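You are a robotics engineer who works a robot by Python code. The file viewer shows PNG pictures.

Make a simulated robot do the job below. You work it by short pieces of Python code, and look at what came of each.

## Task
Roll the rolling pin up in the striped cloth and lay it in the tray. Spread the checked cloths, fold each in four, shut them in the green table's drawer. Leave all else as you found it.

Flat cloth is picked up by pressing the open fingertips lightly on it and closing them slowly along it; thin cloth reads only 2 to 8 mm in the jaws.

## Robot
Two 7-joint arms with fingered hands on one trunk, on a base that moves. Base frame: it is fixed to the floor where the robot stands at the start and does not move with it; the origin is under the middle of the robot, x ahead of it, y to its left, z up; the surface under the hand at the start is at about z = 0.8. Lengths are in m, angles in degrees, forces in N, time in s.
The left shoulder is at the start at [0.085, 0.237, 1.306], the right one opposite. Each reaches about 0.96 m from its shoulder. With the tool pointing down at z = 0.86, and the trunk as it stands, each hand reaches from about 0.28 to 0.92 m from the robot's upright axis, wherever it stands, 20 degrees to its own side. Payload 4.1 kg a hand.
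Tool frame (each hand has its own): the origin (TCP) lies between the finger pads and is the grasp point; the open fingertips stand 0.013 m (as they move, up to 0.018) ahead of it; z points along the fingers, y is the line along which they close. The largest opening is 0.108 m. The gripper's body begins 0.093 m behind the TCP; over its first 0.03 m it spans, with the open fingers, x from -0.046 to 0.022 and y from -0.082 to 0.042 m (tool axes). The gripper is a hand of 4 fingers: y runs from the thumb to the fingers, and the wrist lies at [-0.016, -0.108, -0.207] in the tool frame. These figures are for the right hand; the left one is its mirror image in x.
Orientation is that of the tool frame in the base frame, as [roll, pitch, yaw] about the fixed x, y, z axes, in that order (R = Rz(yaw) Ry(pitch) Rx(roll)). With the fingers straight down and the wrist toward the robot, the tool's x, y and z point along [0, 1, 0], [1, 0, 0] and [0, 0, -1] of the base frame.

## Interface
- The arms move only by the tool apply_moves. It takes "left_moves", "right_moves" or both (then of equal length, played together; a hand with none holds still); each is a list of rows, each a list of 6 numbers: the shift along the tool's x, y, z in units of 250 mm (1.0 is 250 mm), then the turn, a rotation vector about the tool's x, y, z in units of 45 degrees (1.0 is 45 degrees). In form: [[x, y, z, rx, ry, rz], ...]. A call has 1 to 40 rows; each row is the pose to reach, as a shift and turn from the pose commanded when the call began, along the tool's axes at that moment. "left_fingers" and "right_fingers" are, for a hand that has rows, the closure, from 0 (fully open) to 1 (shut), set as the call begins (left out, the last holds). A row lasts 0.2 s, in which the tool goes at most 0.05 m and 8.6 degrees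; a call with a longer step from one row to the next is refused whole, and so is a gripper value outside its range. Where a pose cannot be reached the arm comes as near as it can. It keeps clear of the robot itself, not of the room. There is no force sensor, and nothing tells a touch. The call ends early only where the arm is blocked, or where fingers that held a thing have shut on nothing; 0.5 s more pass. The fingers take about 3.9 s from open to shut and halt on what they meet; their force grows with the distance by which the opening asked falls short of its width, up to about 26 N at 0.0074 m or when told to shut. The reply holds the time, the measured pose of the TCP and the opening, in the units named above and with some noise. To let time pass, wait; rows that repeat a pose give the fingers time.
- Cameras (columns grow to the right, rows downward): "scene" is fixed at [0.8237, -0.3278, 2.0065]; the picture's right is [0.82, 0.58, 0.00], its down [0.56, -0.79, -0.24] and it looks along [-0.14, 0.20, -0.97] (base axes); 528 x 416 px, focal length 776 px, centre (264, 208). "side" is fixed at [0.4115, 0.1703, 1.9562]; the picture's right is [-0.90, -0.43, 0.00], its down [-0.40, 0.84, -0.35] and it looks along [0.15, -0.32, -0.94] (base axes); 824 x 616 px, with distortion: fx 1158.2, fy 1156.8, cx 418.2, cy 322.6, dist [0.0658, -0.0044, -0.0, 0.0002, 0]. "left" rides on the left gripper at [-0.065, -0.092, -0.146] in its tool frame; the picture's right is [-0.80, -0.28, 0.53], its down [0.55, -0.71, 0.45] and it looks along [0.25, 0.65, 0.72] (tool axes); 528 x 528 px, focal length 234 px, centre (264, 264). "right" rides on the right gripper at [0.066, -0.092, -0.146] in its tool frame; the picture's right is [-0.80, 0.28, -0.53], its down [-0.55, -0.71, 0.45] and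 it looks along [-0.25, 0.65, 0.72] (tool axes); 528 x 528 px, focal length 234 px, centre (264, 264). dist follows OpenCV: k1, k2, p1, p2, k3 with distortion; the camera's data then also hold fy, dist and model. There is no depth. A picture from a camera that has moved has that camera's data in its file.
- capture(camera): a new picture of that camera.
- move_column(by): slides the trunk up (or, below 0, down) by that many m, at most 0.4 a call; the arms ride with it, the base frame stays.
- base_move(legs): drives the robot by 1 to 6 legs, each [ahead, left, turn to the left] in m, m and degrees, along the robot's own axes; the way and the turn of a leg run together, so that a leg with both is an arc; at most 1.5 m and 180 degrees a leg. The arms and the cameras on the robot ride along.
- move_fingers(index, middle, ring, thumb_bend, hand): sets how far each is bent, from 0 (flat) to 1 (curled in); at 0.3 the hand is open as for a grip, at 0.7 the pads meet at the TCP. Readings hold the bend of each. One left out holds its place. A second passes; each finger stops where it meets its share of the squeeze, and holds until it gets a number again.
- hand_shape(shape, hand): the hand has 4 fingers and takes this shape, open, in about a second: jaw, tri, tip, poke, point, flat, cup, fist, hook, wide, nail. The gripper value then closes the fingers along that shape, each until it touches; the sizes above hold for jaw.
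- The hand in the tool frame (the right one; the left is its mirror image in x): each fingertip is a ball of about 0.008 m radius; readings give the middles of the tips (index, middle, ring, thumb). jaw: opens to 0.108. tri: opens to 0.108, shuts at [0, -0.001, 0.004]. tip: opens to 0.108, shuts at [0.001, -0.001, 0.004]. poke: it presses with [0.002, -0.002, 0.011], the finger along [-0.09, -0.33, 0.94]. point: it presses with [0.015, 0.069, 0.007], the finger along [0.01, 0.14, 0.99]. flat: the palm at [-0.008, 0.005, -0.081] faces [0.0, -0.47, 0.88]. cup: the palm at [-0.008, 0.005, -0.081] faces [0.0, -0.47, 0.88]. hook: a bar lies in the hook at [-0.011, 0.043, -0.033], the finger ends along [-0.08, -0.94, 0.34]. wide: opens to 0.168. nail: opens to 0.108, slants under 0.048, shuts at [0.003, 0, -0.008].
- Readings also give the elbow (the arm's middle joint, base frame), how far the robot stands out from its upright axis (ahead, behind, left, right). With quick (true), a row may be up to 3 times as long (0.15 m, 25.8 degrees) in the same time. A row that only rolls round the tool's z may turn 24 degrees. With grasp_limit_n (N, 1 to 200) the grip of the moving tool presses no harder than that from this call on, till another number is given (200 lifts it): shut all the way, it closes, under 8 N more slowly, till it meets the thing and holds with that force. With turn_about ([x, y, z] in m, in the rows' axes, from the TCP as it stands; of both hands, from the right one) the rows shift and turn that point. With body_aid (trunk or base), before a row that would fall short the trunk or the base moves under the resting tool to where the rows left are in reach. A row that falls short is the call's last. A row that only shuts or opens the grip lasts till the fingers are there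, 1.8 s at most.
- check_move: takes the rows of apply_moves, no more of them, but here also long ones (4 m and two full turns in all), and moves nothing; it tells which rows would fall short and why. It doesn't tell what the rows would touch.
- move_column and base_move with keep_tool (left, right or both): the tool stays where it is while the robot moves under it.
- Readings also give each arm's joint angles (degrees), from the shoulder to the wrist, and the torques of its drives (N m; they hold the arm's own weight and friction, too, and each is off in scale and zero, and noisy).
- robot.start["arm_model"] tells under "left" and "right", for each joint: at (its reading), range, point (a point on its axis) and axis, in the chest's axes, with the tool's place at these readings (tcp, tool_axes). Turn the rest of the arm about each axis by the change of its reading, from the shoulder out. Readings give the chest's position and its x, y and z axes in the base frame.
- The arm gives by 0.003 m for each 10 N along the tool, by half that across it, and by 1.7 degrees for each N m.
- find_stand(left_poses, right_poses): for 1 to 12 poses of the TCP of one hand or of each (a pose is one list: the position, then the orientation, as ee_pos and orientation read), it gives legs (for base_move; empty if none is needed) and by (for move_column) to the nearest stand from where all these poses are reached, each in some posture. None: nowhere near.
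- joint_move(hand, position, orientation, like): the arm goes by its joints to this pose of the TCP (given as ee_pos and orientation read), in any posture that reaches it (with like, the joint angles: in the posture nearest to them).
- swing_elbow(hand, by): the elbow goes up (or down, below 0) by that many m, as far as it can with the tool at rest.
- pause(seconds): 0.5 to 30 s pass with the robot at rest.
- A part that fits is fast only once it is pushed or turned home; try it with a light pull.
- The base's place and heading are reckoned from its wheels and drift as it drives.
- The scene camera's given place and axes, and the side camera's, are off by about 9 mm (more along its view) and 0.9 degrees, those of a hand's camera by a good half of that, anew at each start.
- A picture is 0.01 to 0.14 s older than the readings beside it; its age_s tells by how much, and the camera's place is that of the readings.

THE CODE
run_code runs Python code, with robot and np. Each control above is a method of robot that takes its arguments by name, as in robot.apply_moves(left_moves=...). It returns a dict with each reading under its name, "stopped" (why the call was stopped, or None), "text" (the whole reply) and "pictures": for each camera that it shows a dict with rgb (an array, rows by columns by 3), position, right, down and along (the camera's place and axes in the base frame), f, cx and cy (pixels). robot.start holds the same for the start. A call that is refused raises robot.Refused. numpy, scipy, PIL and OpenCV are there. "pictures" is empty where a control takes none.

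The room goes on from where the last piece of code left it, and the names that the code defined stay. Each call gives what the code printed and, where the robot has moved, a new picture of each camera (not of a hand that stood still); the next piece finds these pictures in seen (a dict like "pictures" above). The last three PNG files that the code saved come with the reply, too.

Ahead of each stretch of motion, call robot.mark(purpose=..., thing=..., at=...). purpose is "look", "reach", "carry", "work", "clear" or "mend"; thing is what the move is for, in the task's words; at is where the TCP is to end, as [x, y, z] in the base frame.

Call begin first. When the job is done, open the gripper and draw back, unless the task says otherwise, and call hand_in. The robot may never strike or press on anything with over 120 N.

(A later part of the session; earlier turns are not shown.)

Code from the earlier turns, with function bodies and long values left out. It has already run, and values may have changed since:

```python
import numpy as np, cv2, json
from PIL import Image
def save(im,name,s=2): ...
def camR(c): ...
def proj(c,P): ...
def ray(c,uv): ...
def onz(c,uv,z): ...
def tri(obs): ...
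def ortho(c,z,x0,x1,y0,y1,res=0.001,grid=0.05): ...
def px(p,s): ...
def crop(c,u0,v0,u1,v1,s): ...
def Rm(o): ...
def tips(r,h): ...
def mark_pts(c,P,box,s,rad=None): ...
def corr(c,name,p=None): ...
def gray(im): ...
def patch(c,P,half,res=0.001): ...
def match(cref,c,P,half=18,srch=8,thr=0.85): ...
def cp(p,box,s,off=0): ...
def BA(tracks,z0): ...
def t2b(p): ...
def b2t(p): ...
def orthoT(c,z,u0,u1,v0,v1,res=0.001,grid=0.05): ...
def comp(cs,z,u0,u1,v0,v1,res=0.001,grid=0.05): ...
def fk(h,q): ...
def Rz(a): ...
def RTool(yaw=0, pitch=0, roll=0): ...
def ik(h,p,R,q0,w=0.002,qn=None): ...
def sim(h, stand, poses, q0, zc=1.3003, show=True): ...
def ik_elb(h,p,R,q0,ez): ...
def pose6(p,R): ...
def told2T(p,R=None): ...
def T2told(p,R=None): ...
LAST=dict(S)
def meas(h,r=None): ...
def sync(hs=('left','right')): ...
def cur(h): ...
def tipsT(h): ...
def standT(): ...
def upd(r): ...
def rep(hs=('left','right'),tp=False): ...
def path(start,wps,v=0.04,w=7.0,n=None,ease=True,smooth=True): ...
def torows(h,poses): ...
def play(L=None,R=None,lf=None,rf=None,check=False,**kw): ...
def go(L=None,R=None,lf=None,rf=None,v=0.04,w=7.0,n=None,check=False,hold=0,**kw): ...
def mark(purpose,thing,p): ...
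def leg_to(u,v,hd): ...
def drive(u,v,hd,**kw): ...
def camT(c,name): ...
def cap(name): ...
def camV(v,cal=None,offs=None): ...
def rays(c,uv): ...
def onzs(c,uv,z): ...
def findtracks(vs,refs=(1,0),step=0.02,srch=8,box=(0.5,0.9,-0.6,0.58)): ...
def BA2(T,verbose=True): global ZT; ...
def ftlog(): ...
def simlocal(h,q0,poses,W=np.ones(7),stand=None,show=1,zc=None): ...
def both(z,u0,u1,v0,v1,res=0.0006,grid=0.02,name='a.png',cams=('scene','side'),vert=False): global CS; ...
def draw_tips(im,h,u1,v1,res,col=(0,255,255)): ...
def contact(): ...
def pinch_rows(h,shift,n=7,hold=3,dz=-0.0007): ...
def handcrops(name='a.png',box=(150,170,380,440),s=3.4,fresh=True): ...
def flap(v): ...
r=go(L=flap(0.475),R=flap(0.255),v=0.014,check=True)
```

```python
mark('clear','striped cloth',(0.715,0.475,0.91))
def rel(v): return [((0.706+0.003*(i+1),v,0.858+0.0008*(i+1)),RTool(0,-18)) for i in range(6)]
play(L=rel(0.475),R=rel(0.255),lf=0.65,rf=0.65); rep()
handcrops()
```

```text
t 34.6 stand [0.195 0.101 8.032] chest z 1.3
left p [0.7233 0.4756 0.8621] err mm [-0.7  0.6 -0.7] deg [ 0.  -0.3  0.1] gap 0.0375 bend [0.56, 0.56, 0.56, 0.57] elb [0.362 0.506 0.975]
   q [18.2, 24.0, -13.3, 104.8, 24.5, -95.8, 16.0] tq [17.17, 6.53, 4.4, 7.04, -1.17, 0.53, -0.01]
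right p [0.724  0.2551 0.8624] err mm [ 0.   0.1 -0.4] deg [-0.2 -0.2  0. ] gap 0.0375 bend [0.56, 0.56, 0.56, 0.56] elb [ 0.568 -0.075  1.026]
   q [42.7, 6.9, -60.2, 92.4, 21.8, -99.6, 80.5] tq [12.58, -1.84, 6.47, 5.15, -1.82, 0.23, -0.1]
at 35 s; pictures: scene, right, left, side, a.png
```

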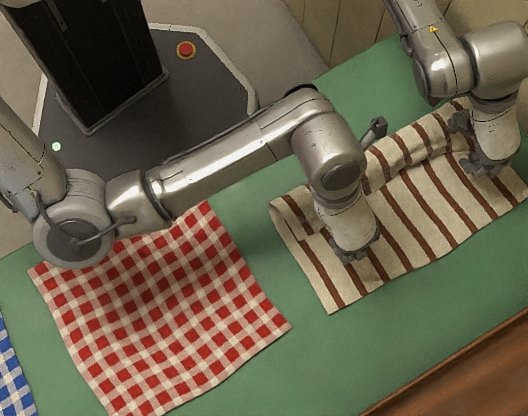

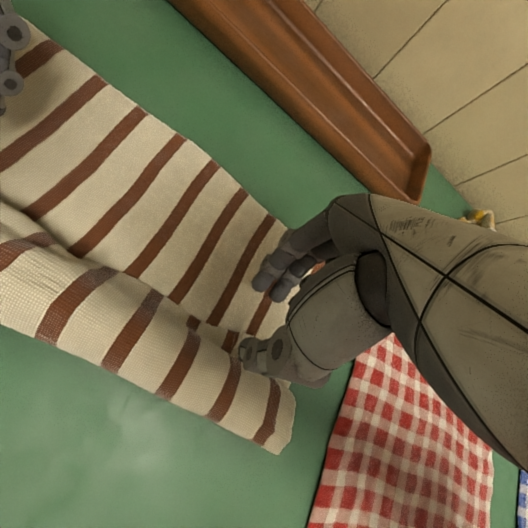

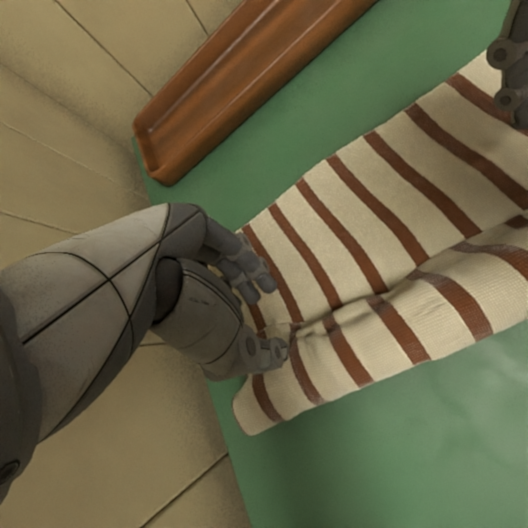

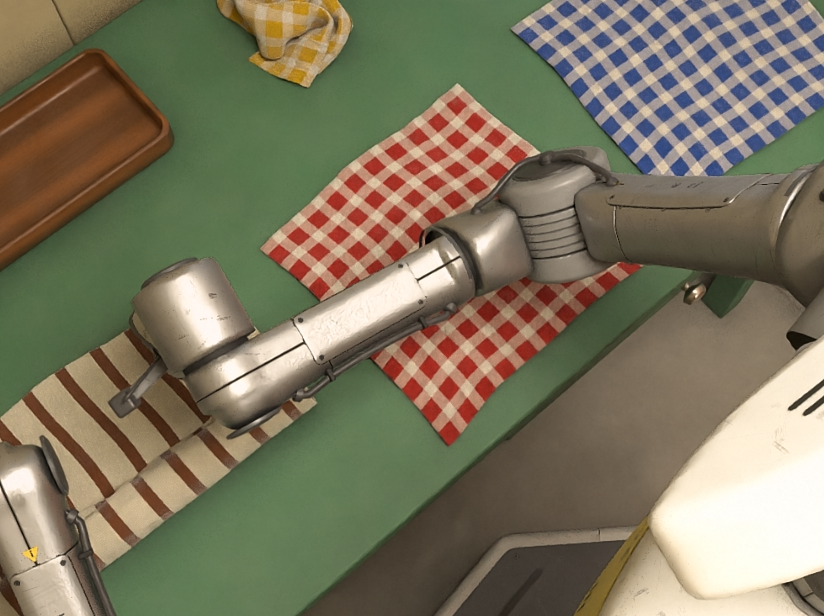

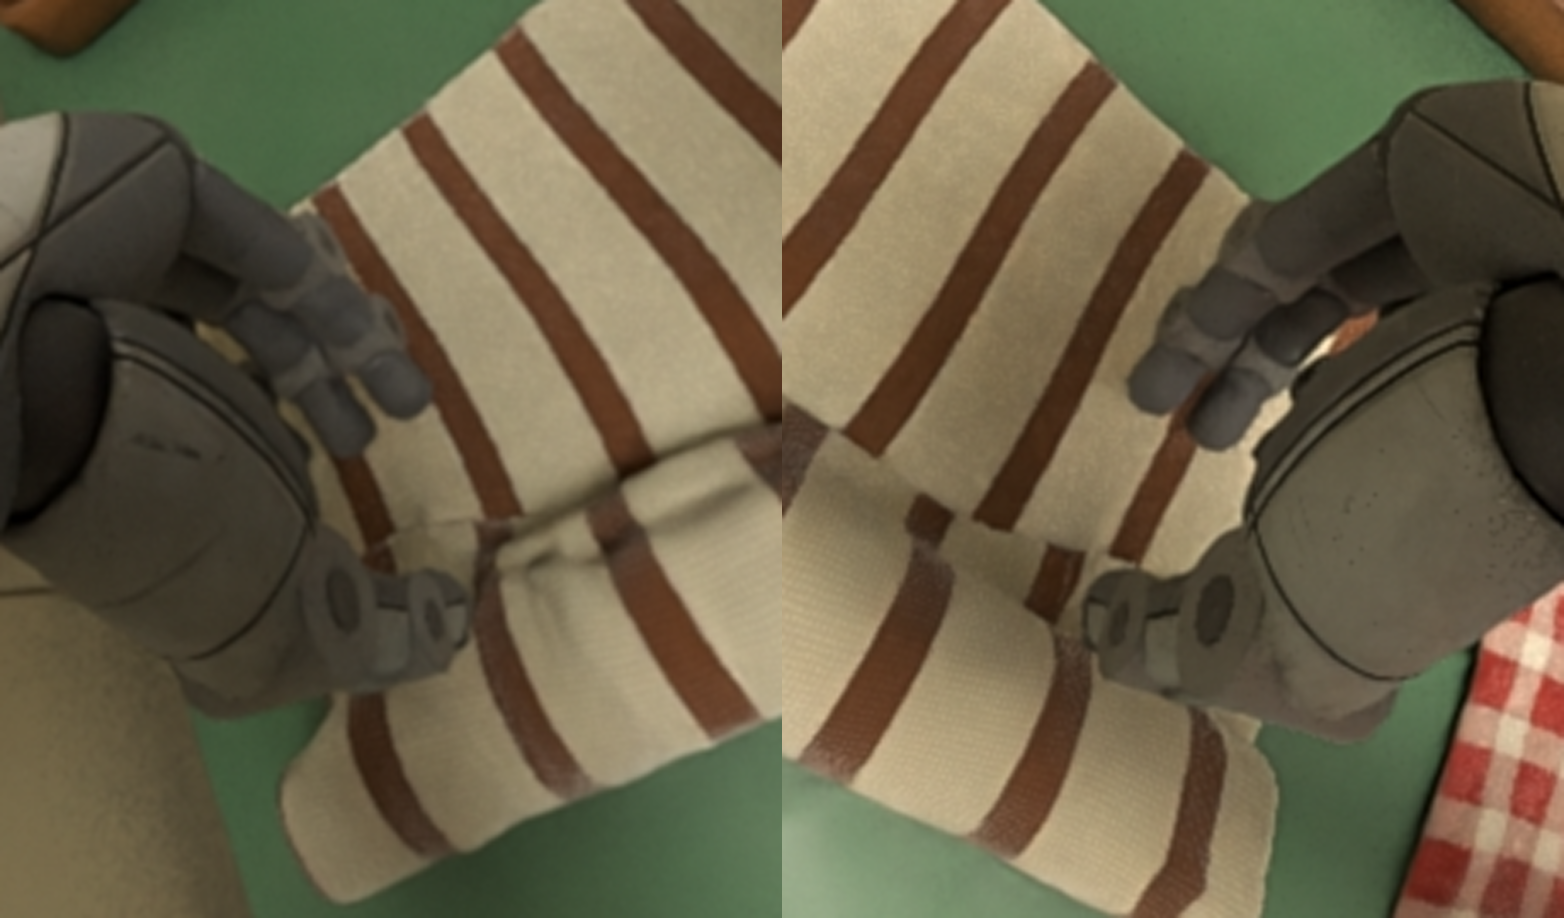

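```python
def back(v0,v): return [((0.715,v0,0.895),RTool(0,-12)),((0.65,v,0.905),RTool(0,10)),((0.59,v,0.885),RTool(0,28))]
go(L=back(0.475,0.462)+[((0.585,0.462,0.785),RTool(0,28)),((0.80,0.462,0.785),RTool(0,28))],R=back(0.255,0.262)+[((0.585,0.262,0.785),RTool(0,28)),((0.80,0.262,0.785),RTool(0,28))],check=True)
o=simlocal('left',LAST['left_joint angles'],path(cur('left'),back(0.475,0.462)+[((0.585,0.462,0.785),RTool(0,28)),((0.80,0.462,0.785),RTool(0,28))]),show=3)
both(0.825,0.5,0.9,0.14,0.6,name='b.png')
```

```text
every row is in reach
left fingertips at the last pose, as now bent (base frame): [[0.943, 0.092, 0.793], [0.951, 0.109, 0.794], [0.956, 0.125, 0.797], [0.904, 0.12, 0.769]]
right fingertips at the last pose, as now bent (base frame): [[0.872, -0.077, 0.793], [0.865, -0.094, 0.794], [0.857, -0.109, 0.798], [0.824, -0.067, 0.769]]
0 [0.72  0.475 0.883] err 0.000 [ 17  24 -12 109  24 -97  16] elb [0.358 0.51  0.974]
3 [0.668 0.464 0.904] err 0.000 [  1  23 -10 128  15 -81  15] elb [0.244 0.495 0.945]
6 [0.597 0.462 0.892] err 0.000 [-22  18  -9 134   8 -48   8] elb [0.089 0.439 0.952]
9 [0.585 0.462 0.798] err 0.000 [-27  15 -10 119  10 -26   1] elb [0.062 0.409 0.957]
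12 [0.683 0.462 0.785] err 0.000 [-13  12  -9 108   9 -29   1] elb [0.159 0.41  0.927]
15 [0.787 0.462 0.785] err 0.000 [  1   9  -8  94   9 -29   1] elb [0.262 0.411 0.922]
16 [0.8   0.462 0.785] err 0.000 [  3   9  -7  92   9 -29   1] elb [0.275 0.411 0.923]
at 35 s; pictures: scene, side, b.png
```

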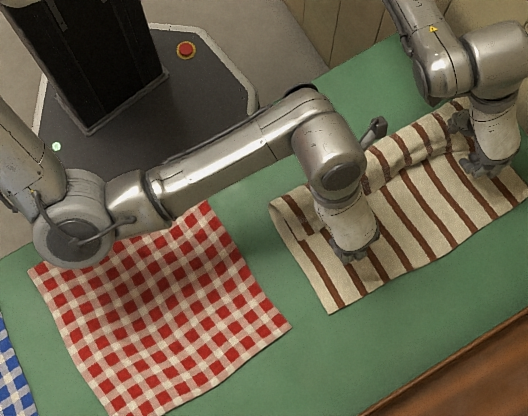

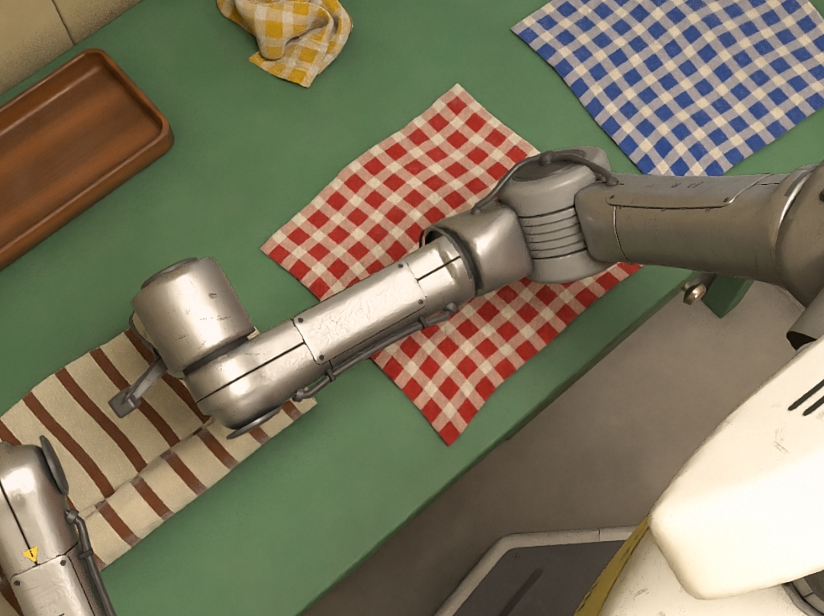

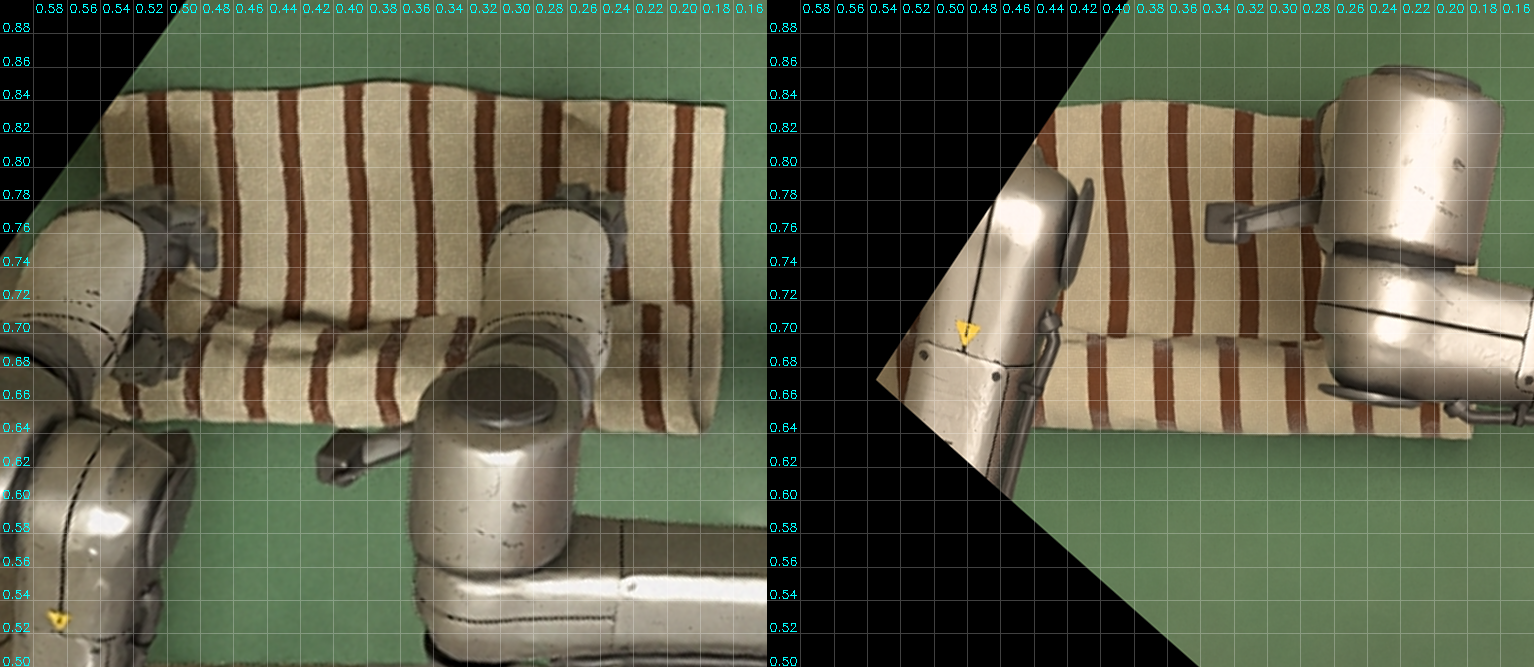

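```python
mark('reach','rolling pin in the striped cloth',(0.585,0.462,0.785))
go(L=back(0.475,0.462),R=back(0.255,0.262),v=0.03,w=6.5,lf=0.3,rf=0.3); rep()
upd(robot.hand_shape(shape='flat',hand='left')); upd(robot.hand_shape(shape='flat',hand='right')); rep(tp=True); ftlog()
print(tipsT('left'),tipsT('right'))
```

```text
t 37.0 stand [0.195 0.101 8.032] chest z 1.3008
left p [0.5889 0.4623 0.8838] err mm [-1.1  0.3 -1.2] deg [-0.2  0.1  0.1] gap 0.0773 bend [0.42, 0.42, 0.42, 0.41] elb [0.066 0.424 0.959]
   q [-26.1, 17.0, -8.5, 132.7, 8.9, -39.4, 5.2] tq [1.29, 4.31, 2.05, 9.4, -1.04, 1.11, 0.16]
right p [0.59   0.2619 0.8847] err mm [-0.  -0.1 -0.3] deg [-0.2 -0.   0. ] gap 0.0773 bend [0.42, 0.42, 0.42, 0.42] elb [ 0.5   -0.07   0.976]
   q [33.7, 3.3, -95.2, 101.3, -31.9, -114.2, 100.1] tq [7.26, -5.83, 4.67, 4.85, -2.12, -0.22, -0.05]
t 38.8 stand [0.195 0.101 8.032] chest z 1.3008
left p [0.5889 0.4623 0.8837] err mm [-1.1  0.3 -1.3] deg [-0.3  0.1  0.1] gap 0.1037 bend [0.0, 0.0, 0.0, 0.3] elb [0.066 0.424 0.959]
   q [-26.0, 17.0, -8.5, 132.8, 9.0, -39.5, 5.2] tq [0.71, 4.02, 2.54, 9.56, -1.13, 1.28, 0.04]
   tips [[-0.013, 0.1033, -0.0269], [0.0106, 0.1135, -0.0209], [0.0346, 0.1049, -0.0251], [-0.0136, 0.0539, -0.0299]] z [0.9559 0.9552 0.9548 0.9354]
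right p [0.5898 0.2622 0.8847] err mm [-0.2  0.2 -0.3] deg [-0.2 -0.   0. ] gap 0.1037 bend [0.03, 0.02, 0.02, 0.31] elb [ 0.5   -0.07   0.976]
   q [33.7, 3.2, -95.2, 101.4, -31.9, -114.2, 100.1] tq [7.47, -5.34, 5.19, 5.02, -2.17, -0.24, -0.08]
   tips [[0.0126, 0.1007, -0.0229], [-0.0123, 0.1123, -0.0179], [-0.0349, 0.1032, -0.0231], [0.014, 0.0512, -0.0273]] z [0.9522 0.9533 0.9537 0.9328]
[[0.6676 0.4499 0.9559]
 [0.6794 0.4735 0.9552]
 [0.6698 0.4975 0.9548]
 [0.6226 0.449  0.9354]] [[0.6679 0.275  0.9522]
 [0.6805 0.2502 0.9533]
 [0.6701 0.2275 0.9537]
 [0.6222 0.2763 0.9328]]
at 39 s; pictures: scene, right, left, side
```

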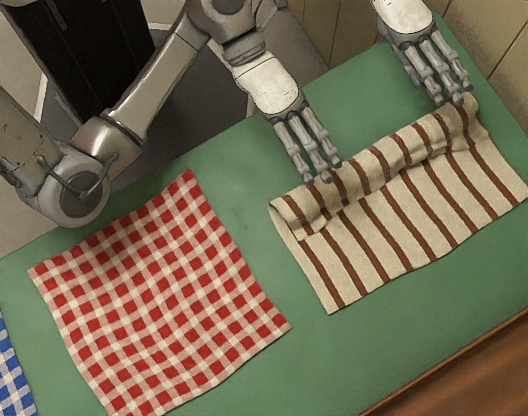

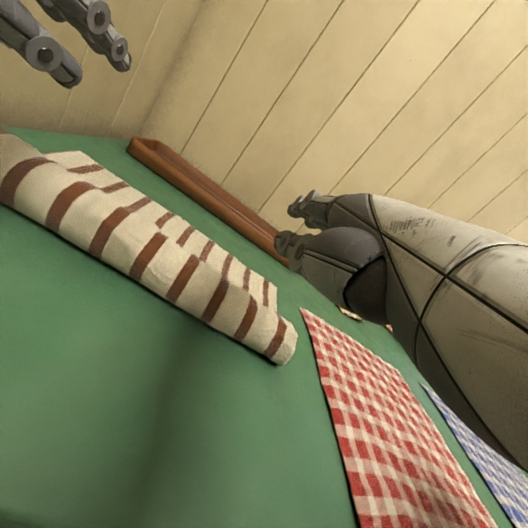

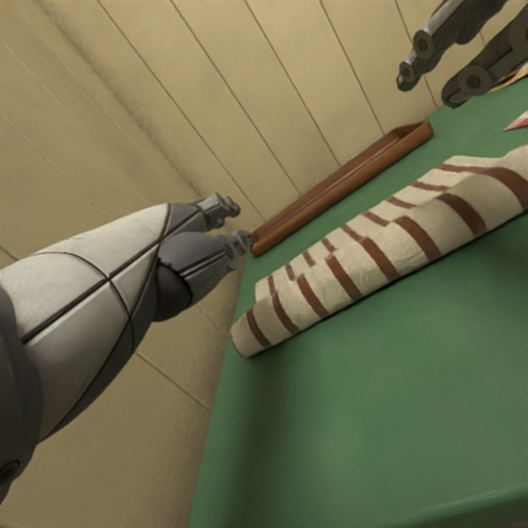

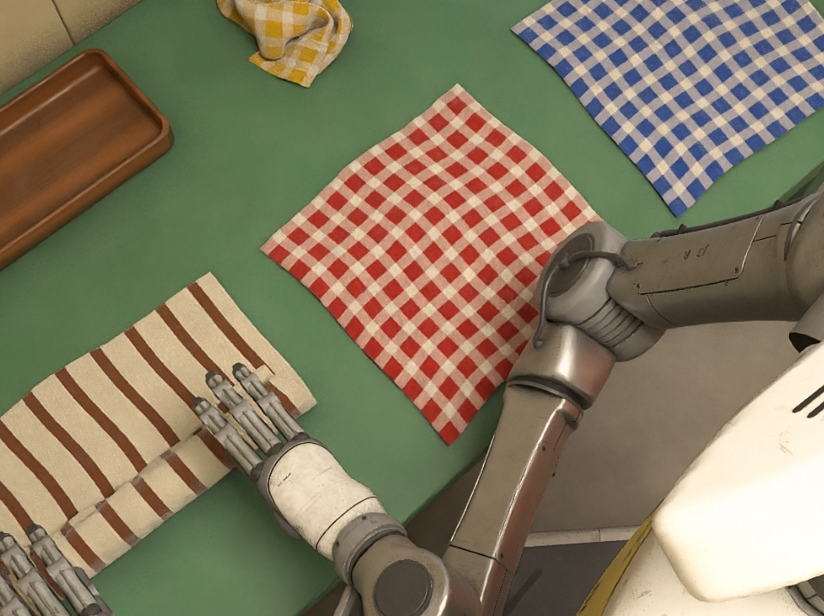

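```python
def plane_view(c,axis,val,a0,a1,z0,z1,res=0.0003,grid=0.01):
    # view on vertical plane v=val (axis='v'): columns u, rows z ; or u=val: columns v (left = high v)
    aa=np.arange(a0,a1,res) if axis=='v' else np.arange(a1,a0,-res); zz=np.arange(z1,z0,-res)
    Z,A=np.meshgrid(zz,aa,indexing='ij')
    P=np.stack([A,np.full_like(A,val),Z],-1) if axis=='v' else np.stack([np.full_like(A,val),A,Z],-1)
    uv,d=proj(c,P); uv[d<0.01]=-100
    im=cv2.remap(np.ascontiguousarray(c['rgb']),uv[...,0].astype('f4'),uv[...,1].astype('f4'),cv2.INTER_CUBIC); ov=im.copy()
    gs=[(int(round((a-a0)/res if axis=='v' else (a1-a)/res)),a) for a in np.arange(np.ceil(a0/grid)*grid,a1,grid)]
    hs=[(int(round((z1-z)/res)),z) for z in np.arange(np.ceil(z0/grid)*grid,z1,grid)]
    for r,a in gs: cv2.line(ov,(r,0),(r,im.shape[0]),(255,255,255),1)
    for r,z in hs: cv2.line(ov,(0,r),(im.shape[1],r),(255,255,255),1)
    im=cv2.addWeighted(im,.75,ov,.25,0)
    for r,a in gs[::2]: cv2.putText(im,'%.2f'%a,(r+2,12),0,0.4,(0,255,255),1)
    for r,z in hs: cv2.putText(im,'%.2f'%z,(2,r-2),0,0.4,(0,255,255),1)
    return im
cl,cr=cap('left'),cap('right'); print(cl['position'],cr['position'])
Image.fromarray(np.hstack([plane_view(cr,'v',0.449,0.48,0.73,0.79,0.99),plane_view(cl,'v',0.2763,0.48,0.73,0.79,0.99)])).save('a.png')
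Image.fromarray(np.hstack([plane_view(cl,'v',0.449,0.48,0.73,0.79,0.99),plane_view(cr,'v',0.2763,0.48,0.73,0.79,0.99)])).save('c.png')
both(0.825,0.5,0.9,0.14,0.6,name='b.png')
```

```text
[0.4392 0.3943 0.971 ] [0.4474 0.3259 0.9683]
at 39 s; pictures: a.png, c.png, b.png
```

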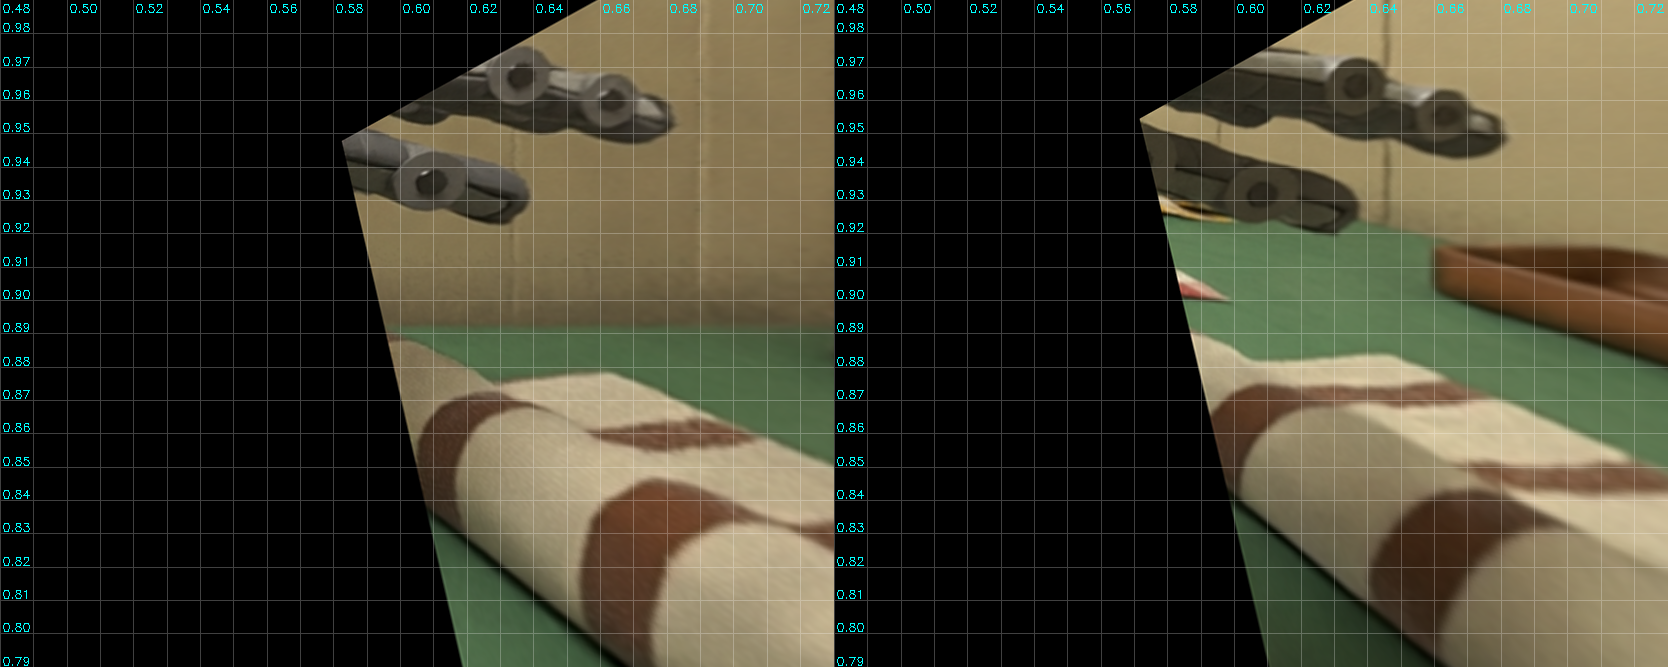

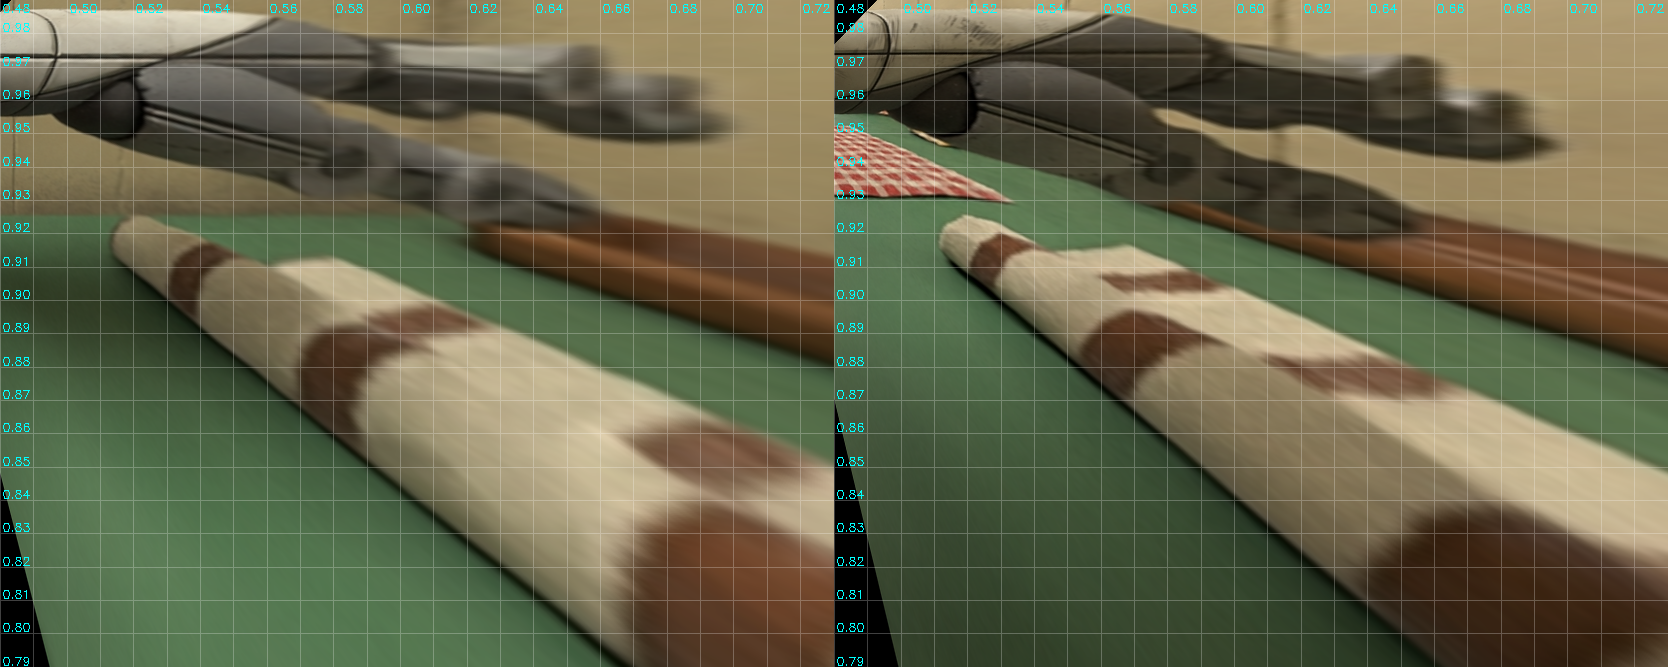

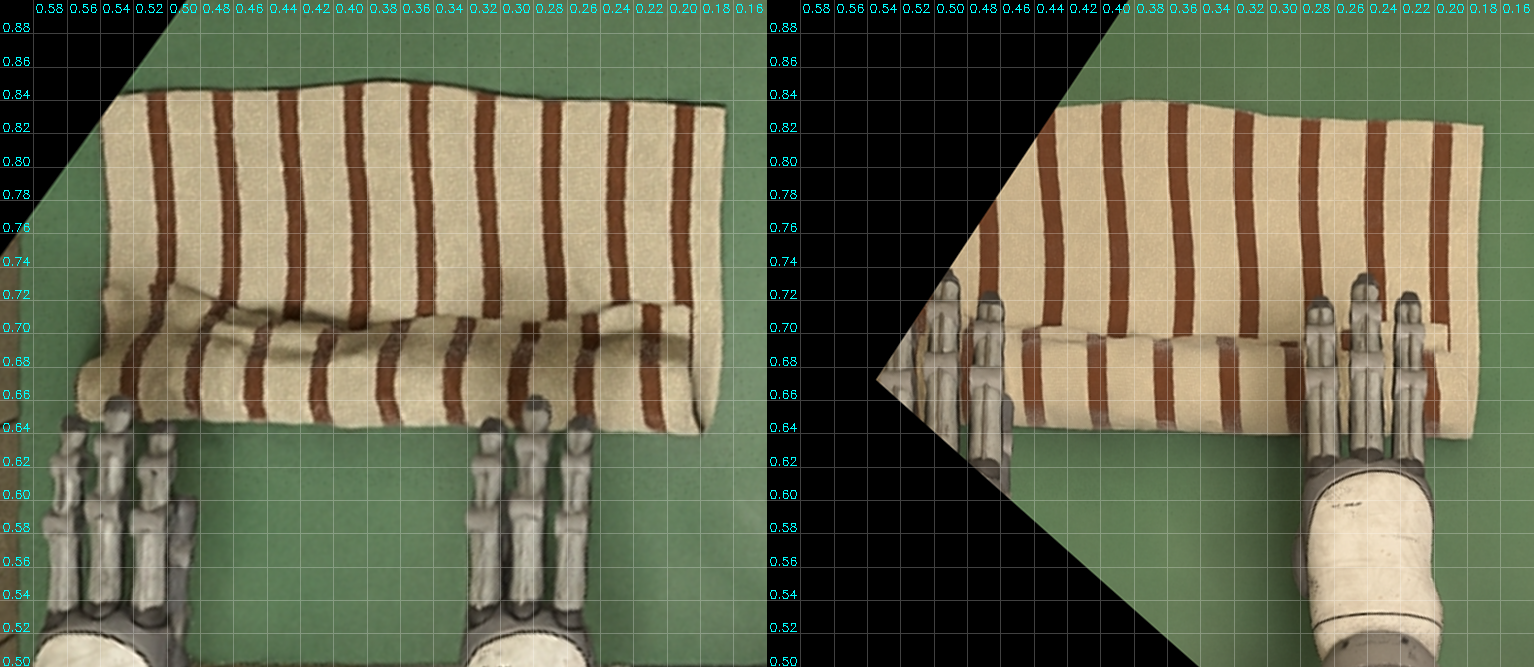

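```python
upd(robot.capture(camera='left')); rep(tp=True)
# underside profile of left hand at pitch 28 (u,z rel TCP)
prof=np.array([(0.632,0.9232),(0.61,0.926),(0.59,0.9305),(0.575,0.932),(0.56,0.9365),(0.54,0.941),(0.52,0.9465),(0.495,0.955)])-np.array([0.5889,0.8837])
def stroke_pose(h,cu,s,top,pitch=36,v=None,Rr=0.026):
    a=np.radians(pitch-28); M=np.array([[np.cos(a),-np.sin(a)],[np.sin(a),np.cos(a)]])
    x=0.624-0.5889-s*0.975; z=np.interp(x,prof[::-1,0],prof[::-1,1])+DZ[h]
    P=M@np.array([x,z]); sl=np.radians(13-(pitch-28))
    cw=np.array([cu+Rr*np.sin(sl),top-Rr*(1-np.cos(sl))])
    t=cw-P
    return (np.array([t[0],VH[h] if v is None else v,t[1]]),RTool(0,pitch))
DZ={'left':0,'right':(tipsT('right')[3,2]-meas('right')[0][2])-(tipsT('left')[3,2]-meas('left')[0][2])}; print(DZ)
VH={'left':0.462,'right':0.262}
CU={'left':0.671,'right':0.665}
W={h:[stroke_pose(h,CU[h],0,0.875),stroke_pose(h,CU[h],0,0.85),stroke_pose(h,CU[h]+0.1,0.1,0.853),stroke_pose(h,CU[h]+0.1,0,0.88),stroke_pose(h,CU[h]+0.1,0,0.855),stroke_pose(h,CU[h]+0.205,0.105,0.855)] for h in VH}
for p,R in W['left']: print(p)
go(L=W['left'],R=W['right'],check=True)
o=simlocal('left',LAST['left_joint angles'],path(cur('left'),W['left']),show=4)
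```

```text
t 38.8 stand [0.195 0.101 8.032] chest z 1.3008
left p [0.5889 0.4623 0.8837] err mm [-1.1  0.3 -1.3] deg [-0.3  0.1  0.1] gap 0.1037 bend [0.0, 0.0, 0.0, 0.3] elb [0.066 0.424 0.959]
   q [-26.0, 17.0, -8.5, 132.8, 9.0, -39.5, 5.2] tq [0.71, 4.02, 2.54, 9.56, -1.13, 1.28, 0.04]
   tips [[-0.013, 0.1033, -0.0269], [0.0106, 0.1135, -0.0209], [0.0346, 0.1049, -0.0251], [-0.0136, 0.0539, -0.0299]] z [0.9559 0.9552 0.9548 0.9354]
right p [0.5898 0.2622 0.8847] err mm [-0.2  0.2 -0.3] deg [-0.2 -0.   0. ] gap 0.1037 bend [0.03, 0.02, 0.02, 0.31] elb [ 0.5   -0.07   0.976]
   q [33.7, 3.2, -95.2, 101.4, -31.9, -114.2, 100.1] tq [7.47, -5.34, 5.19, 5.02, -2.17, -0.24, -0.08]
   tips [[0.0126, 0.1007, -0.0229], [-0.0123, 0.1123, -0.0179], [-0.0349, 0.1032, -0.0231], [0.014, 0.0512, -0.0273]] z [0.9522 0.9533 0.9537 0.9328]
{'left': 0, 'right': np.float64(-0.003624259599778079)}
[0.6441 0.462  0.8299]
[0.6441 0.462  0.8049]
[0.8436 0.462  0.8012]
[0.7441 0.462  0.8349]
[0.7441 0.462  0.8099]
[0.9536 0.462  0.8025]
every row is in reach
left fingertips at the last pose, as now bent (base frame): [[1.123, 0.011, 0.885], [1.143, 0.028, 0.886], [1.143, 0.054, 0.884], [1.084, 0.026, 0.858]]
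right fingertips at the last pose, as now bent (base frame): [[1.048, -0.148, 0.884], [1.05, -0.175, 0.887], [1.031, -0.192, 0.885], [1.01, -0.129, 0.858]]
0 [0.609 0.462 0.876] err 0.000 [-24  16  -9 129   9 -37   4] elb [0.082 0.421 0.951]
4 [0.714 0.462 0.802] err 0.000 [-11  11  -9 105  10 -19  -1] elb [0.174 0.406 0.924]
8 [0.82  0.462 0.809] err 0.000 [  4   8  -6  91  10 -21  -1] elb [0.28  0.405 0.924]
12 [0.793 0.462 0.804] err 0.000 [  0   9  -7  94  10 -20  -2] elb [0.253 0.405 0.921]
16 [0.94  0.462 0.803] err 0.000 [ 22   7  -4  66  13 -14  -4] elb [0.404 0.403 0.96 ]
17 [0.954 0.462 0.803] err 0.000 [ 25   7  -4  62  13 -12  -4] elb [0.419 0.403 0.968]
at 39 s; pictures: scene, side
```

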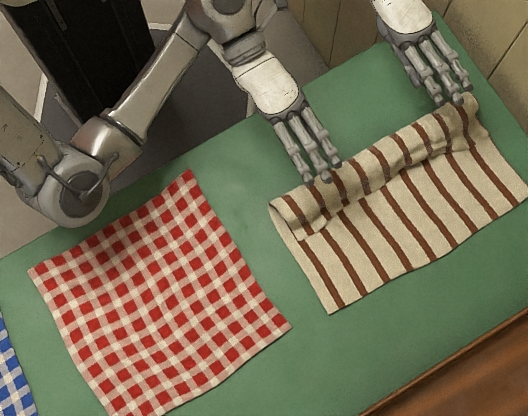

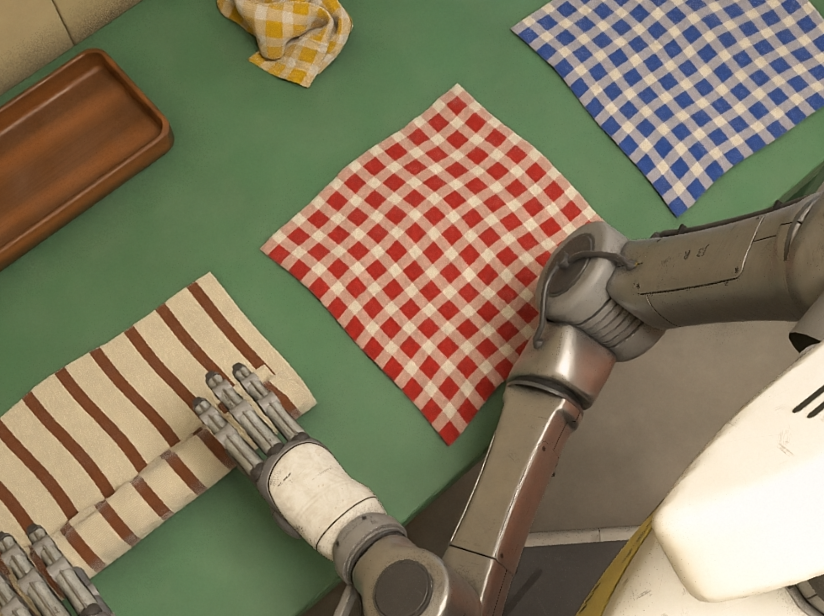

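```python
DZ['right']=-0.001
def SP(top,ds=0,s=0.003): return {h:stroke_pose(h,CU[h]+ds,s,top) for h in VH}
a,b=SP(0.875),SP(0.852)
go(L=[a['left'],b['left']],R=[a['right'],b['right']],v=0.018,w=4); rep(tp=True)
cl,cr=cap('left'),cap('right')
Image.fromarray(np.hstack([plane_view(cr,'v',0.449,0.53,0.78,0.79,0.92),plane_view(cl,'v',0.2763,0.53,0.78,0.79,0.92)])).save('a.png')
```

```text
t 40.9 stand [0.195 0.101 8.032] chest z 1.3009
left p [0.6467 0.4626 0.806 ] err mm [-0.4  0.6 -0.9] deg [-0.  -0.1 -0.1] gap 0.1037 bend [0.0, 0.0, 0.0, 0.3] elb [0.107 0.407 0.94 ]
   q [-20.4, 13.1, -9.7, 112.1, 10.6, -17.0, -0.8] tq [3.83, 3.84, 2.57, 9.51, -0.96, 1.27, 0.18]
   tips [[-0.013, 0.1033, -0.0269], [0.0106, 0.1135, -0.0209], [0.0346, 0.1049, -0.0251], [-0.0136, 0.0539, -0.0299]] z [0.8886 0.8898 0.8881 0.8619]
right p [0.641  0.2616 0.8074] err mm [ 0.1 -0.4 -0.5] deg [-0.1  0.2 -0.3] gap 0.0 bend [0.0, 0.0, 0.0, 0.3] elb [ 0.46  -0.084  0.954]
   q [26.2, 3.4, -90.9, 81.2, -45.1, -96.6, 105.8] tq [6.86, -6.17, 4.13, 5.3, -2.0, -0.35, -0.03]
   tips [[0.0141, 0.1037, -0.025], [-0.0106, 0.1146, -0.021], [-0.0357, 0.1051, -0.0261], [0.0138, 0.0543, -0.0293]] z [0.8883 0.8915 0.8901 0.8629]
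at 41 s; pictures: scene, right, left, side, a.png
```

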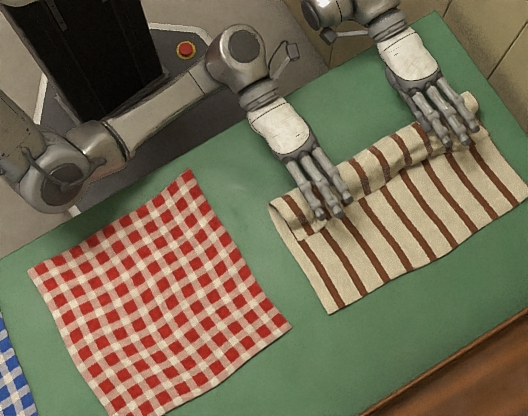

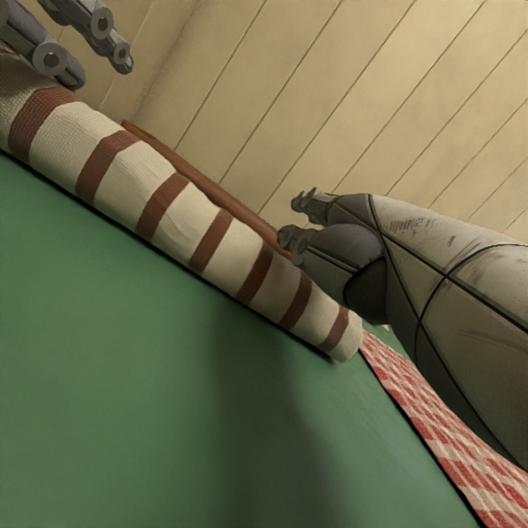

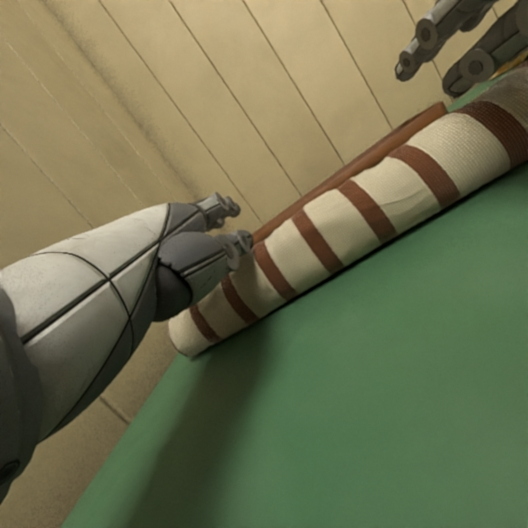

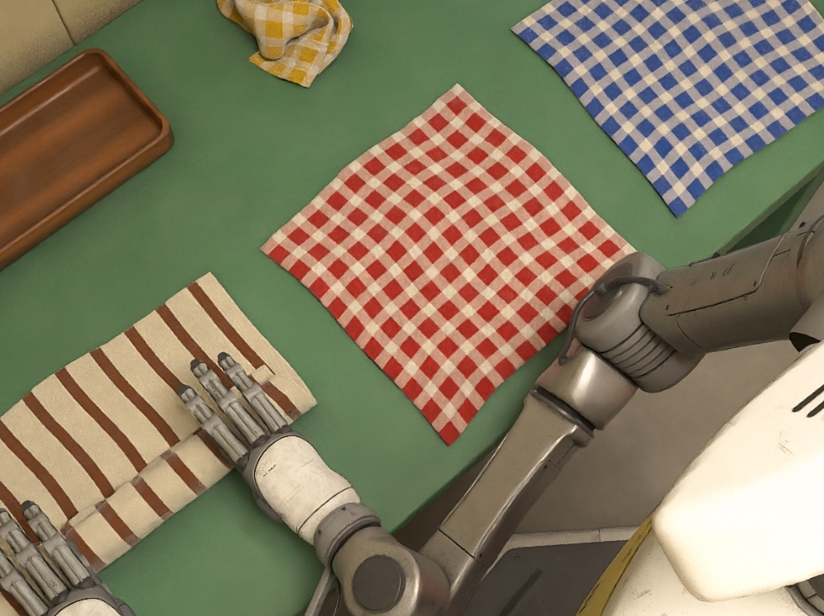

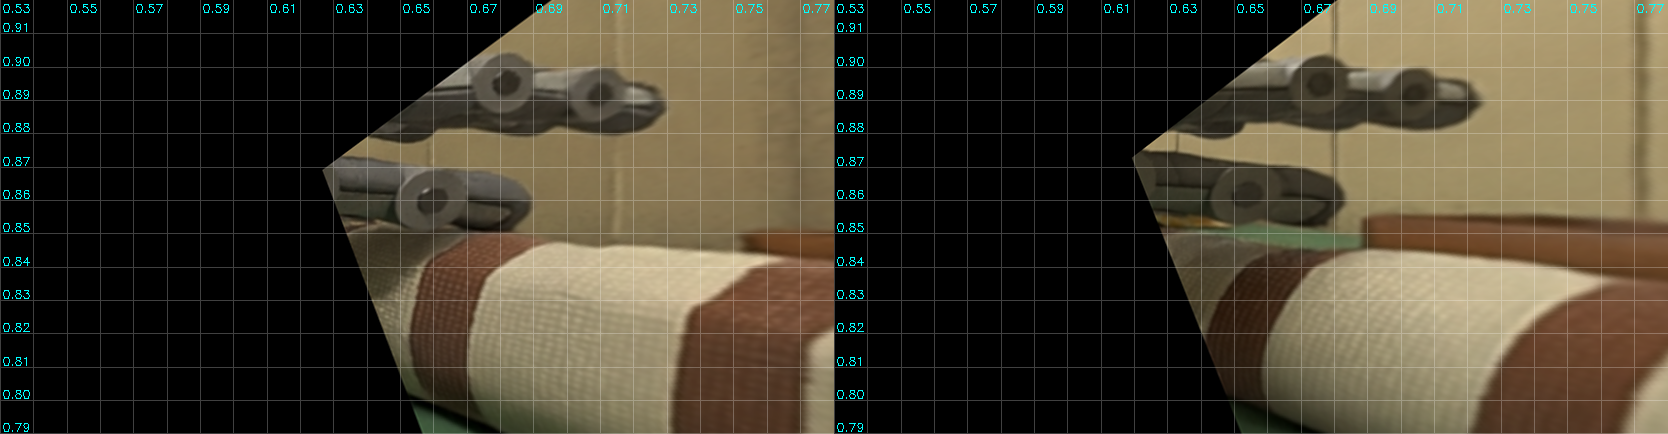

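```python
DZ['right']=0.0
mark('work','rolling pin in the striped cloth',(0.845,0.462,0.797))
def stroke(s0,s1,top0,top1,ds0=0,step=0.005,pre=True):
    n=int(round((s1-s0)/step)); out={h:[] for h in VH}
    for h in VH:
        if pre: out[h].append(stroke_pose(h,CU[h]+ds0,s0,top0))
        for i in range(1,n+1):
            s=s0+(s1-s0)*i/n; out[h].append(stroke_pose(h,CU[h]+ds0+s-s0,s,top0+(top1-top0)*i/n))
    return out
o=stroke(0.003,0.043,0.845,0.846)
play(L=o['left'],R=o['right']); rep(tp=True)
both(0.825,0.55,0.95,0.14,0.6,name='b.png')
```

```text
t 43.1 stand [0.195 0.101 8.032] chest z 1.3006
left p [0.726  0.4627 0.7994] err mm [-0.7  0.7 -0.3] deg [-0.1 -0.1 -0.1] gap 0.1037 bend [0.0, 0.0, 0.0, 0.3] elb [0.185 0.407 0.923]
   q [-9.3, 10.7, -8.5, 102.6, 10.1, -18.9, -0.8] tq [6.97, 2.05, 1.97, 9.78, -1.09, 1.39, 0.17]
   tips [[-0.013, 0.1033, -0.0269], [0.0106, 0.1135, -0.0209], [0.0346, 0.1049, -0.0251], [-0.0136, 0.0539, -0.0299]] z [0.882  0.8831 0.8814 0.8553]
right p [0.7212 0.2619 0.7991] err mm [ 0.5 -0.1 -0.6] deg [-0.1  0.2 -0.3] gap 0.0 bend [0.0, 0.0, 0.0, 0.3] elb [ 0.497 -0.08   0.973]
   q [32.1, 4.5, -87.2, 74.3, -39.8, -88.5, 108.6] tq [8.89, -4.24, 4.97, 5.1, -2.13, -0.52, -0.05]
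   tips [[0.0141, 0.1037, -0.025], [-0.0106, 0.1146, -0.021], [-0.0357, 0.1051, -0.0261], [0.0138, 0.0543, -0.0293]] z [0.88   0.8832 0.8818 0.8546]
at 43 s; pictures: scene, right, left, side, b.png
```

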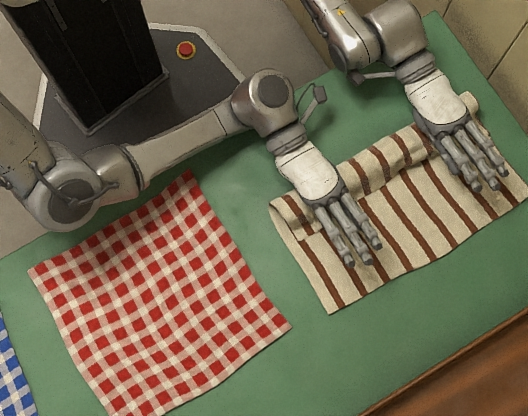

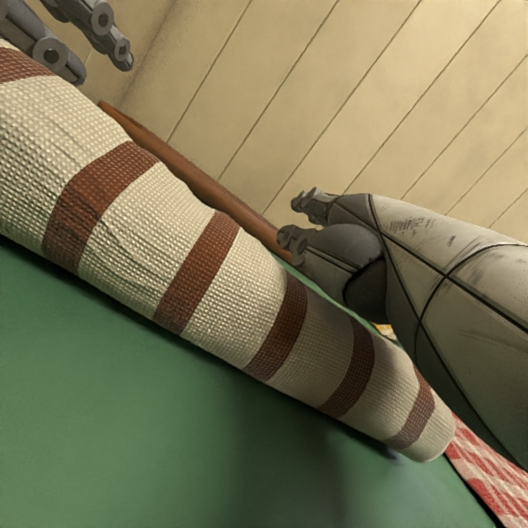

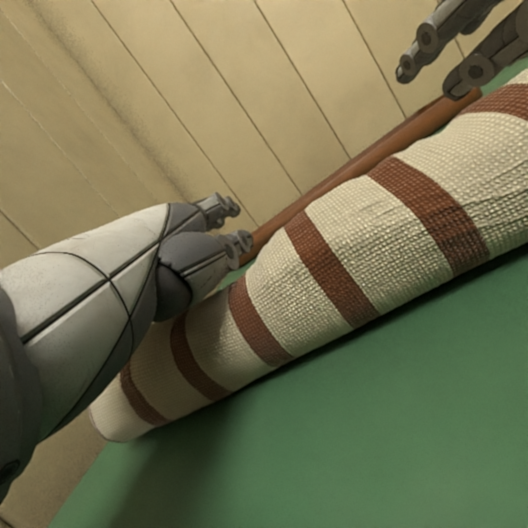

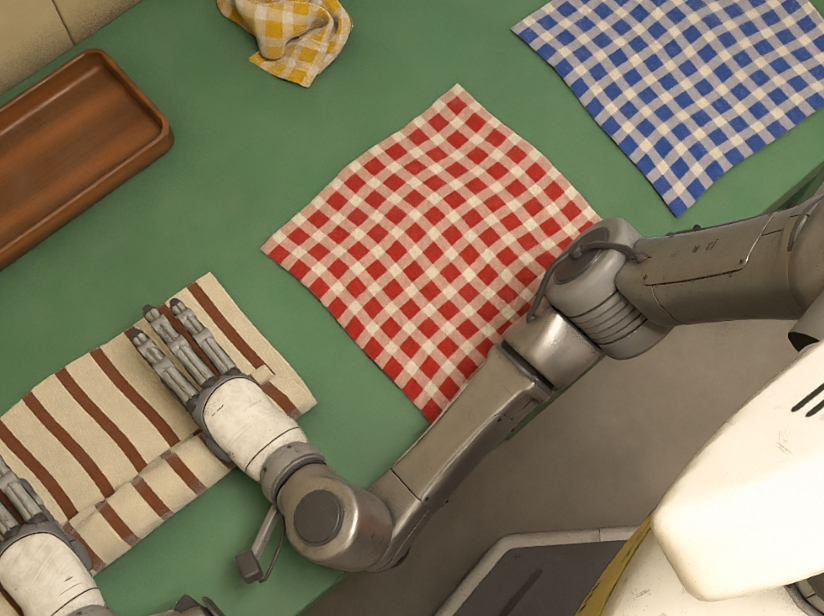

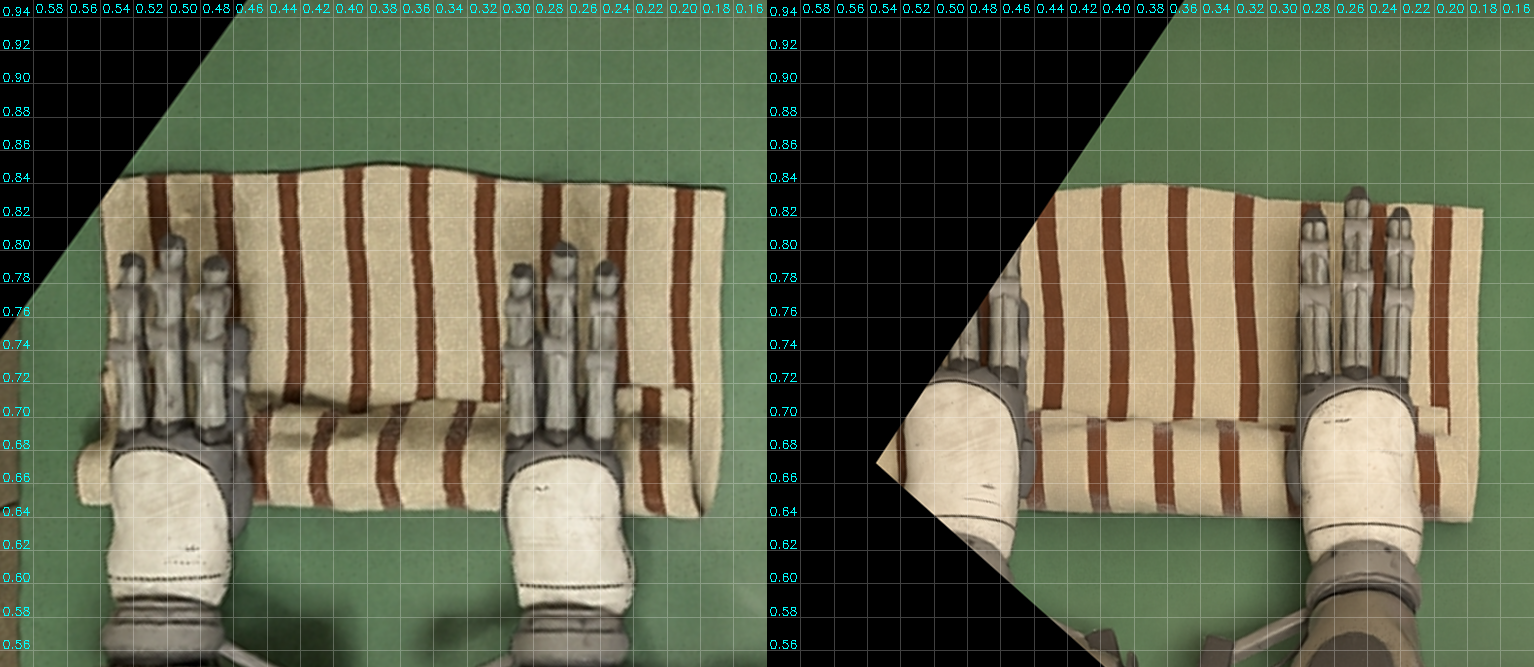

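```python
mark('mend','rolling pin in the striped cloth',(0.647,0.462,0.795))
a,b,c_=SP(0.852,0.02,0.02),SP(0.851,0,0.006),SP(0.8405,0,0.004)
go(L=[a['left'],b['left'],c_['left']],R=[a['right'],b['right'],c_['right']],v=0.02); rep(tp=True)
cl,cr=cap('left'),cap('right')
Image.fromarray(np.hstack([plane_view(cr,'v',0.449,0.53,0.78,0.79,0.92),plane_view(cl,'v',0.2763,0.53,0.78,0.79,0.92)])).save('a.png')
```

```text
t 44.8 stand [0.195 0.101 8.032] chest z 1.3008
left p [0.6468 0.4621 0.7953] err mm [-1.3  0.1 -0.1] deg [-0.1 -0.2 -0.1] gap 0.1037 bend [0.0, 0.0, 0.0, 0.3] elb [0.108 0.407 0.939]
   q [-20.3, 13.0, -10.0, 110.1, 10.5, -15.1, -0.8] tq [2.81, 4.06, 1.86, 8.34, -0.8, 1.03, 0.14]
   tips [[-0.013, 0.1033, -0.0269], [0.0106, 0.1135, -0.0209], [0.0346, 0.1049, -0.0251], [-0.0147, 0.0557, -0.032]] z [0.878  0.8792 0.8774 0.854 ]
right p [0.6419 0.2618 0.7957] err mm [-0.2 -0.2  0.3] deg [ 0.   0.1 -0.3] gap 0.0 bend [0.0, 0.0, 0.0, 0.3] elb [ 0.459 -0.082  0.954]
   q [26.3, 3.1, -91.7, 79.0, -44.7, -95.8, 107.9] tq [6.58, -4.88, 3.69, 5.16, -1.69, -0.34, -0.17]
   tips [[0.0141, 0.1037, -0.025], [-0.0106, 0.1146, -0.021], [-0.0357, 0.1051, -0.0261], [0.015, 0.0553, -0.0304]] z [0.8768 0.8799 0.8785 0.8528]
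at 45 s; pictures: scene, right, left, side, a.png
```

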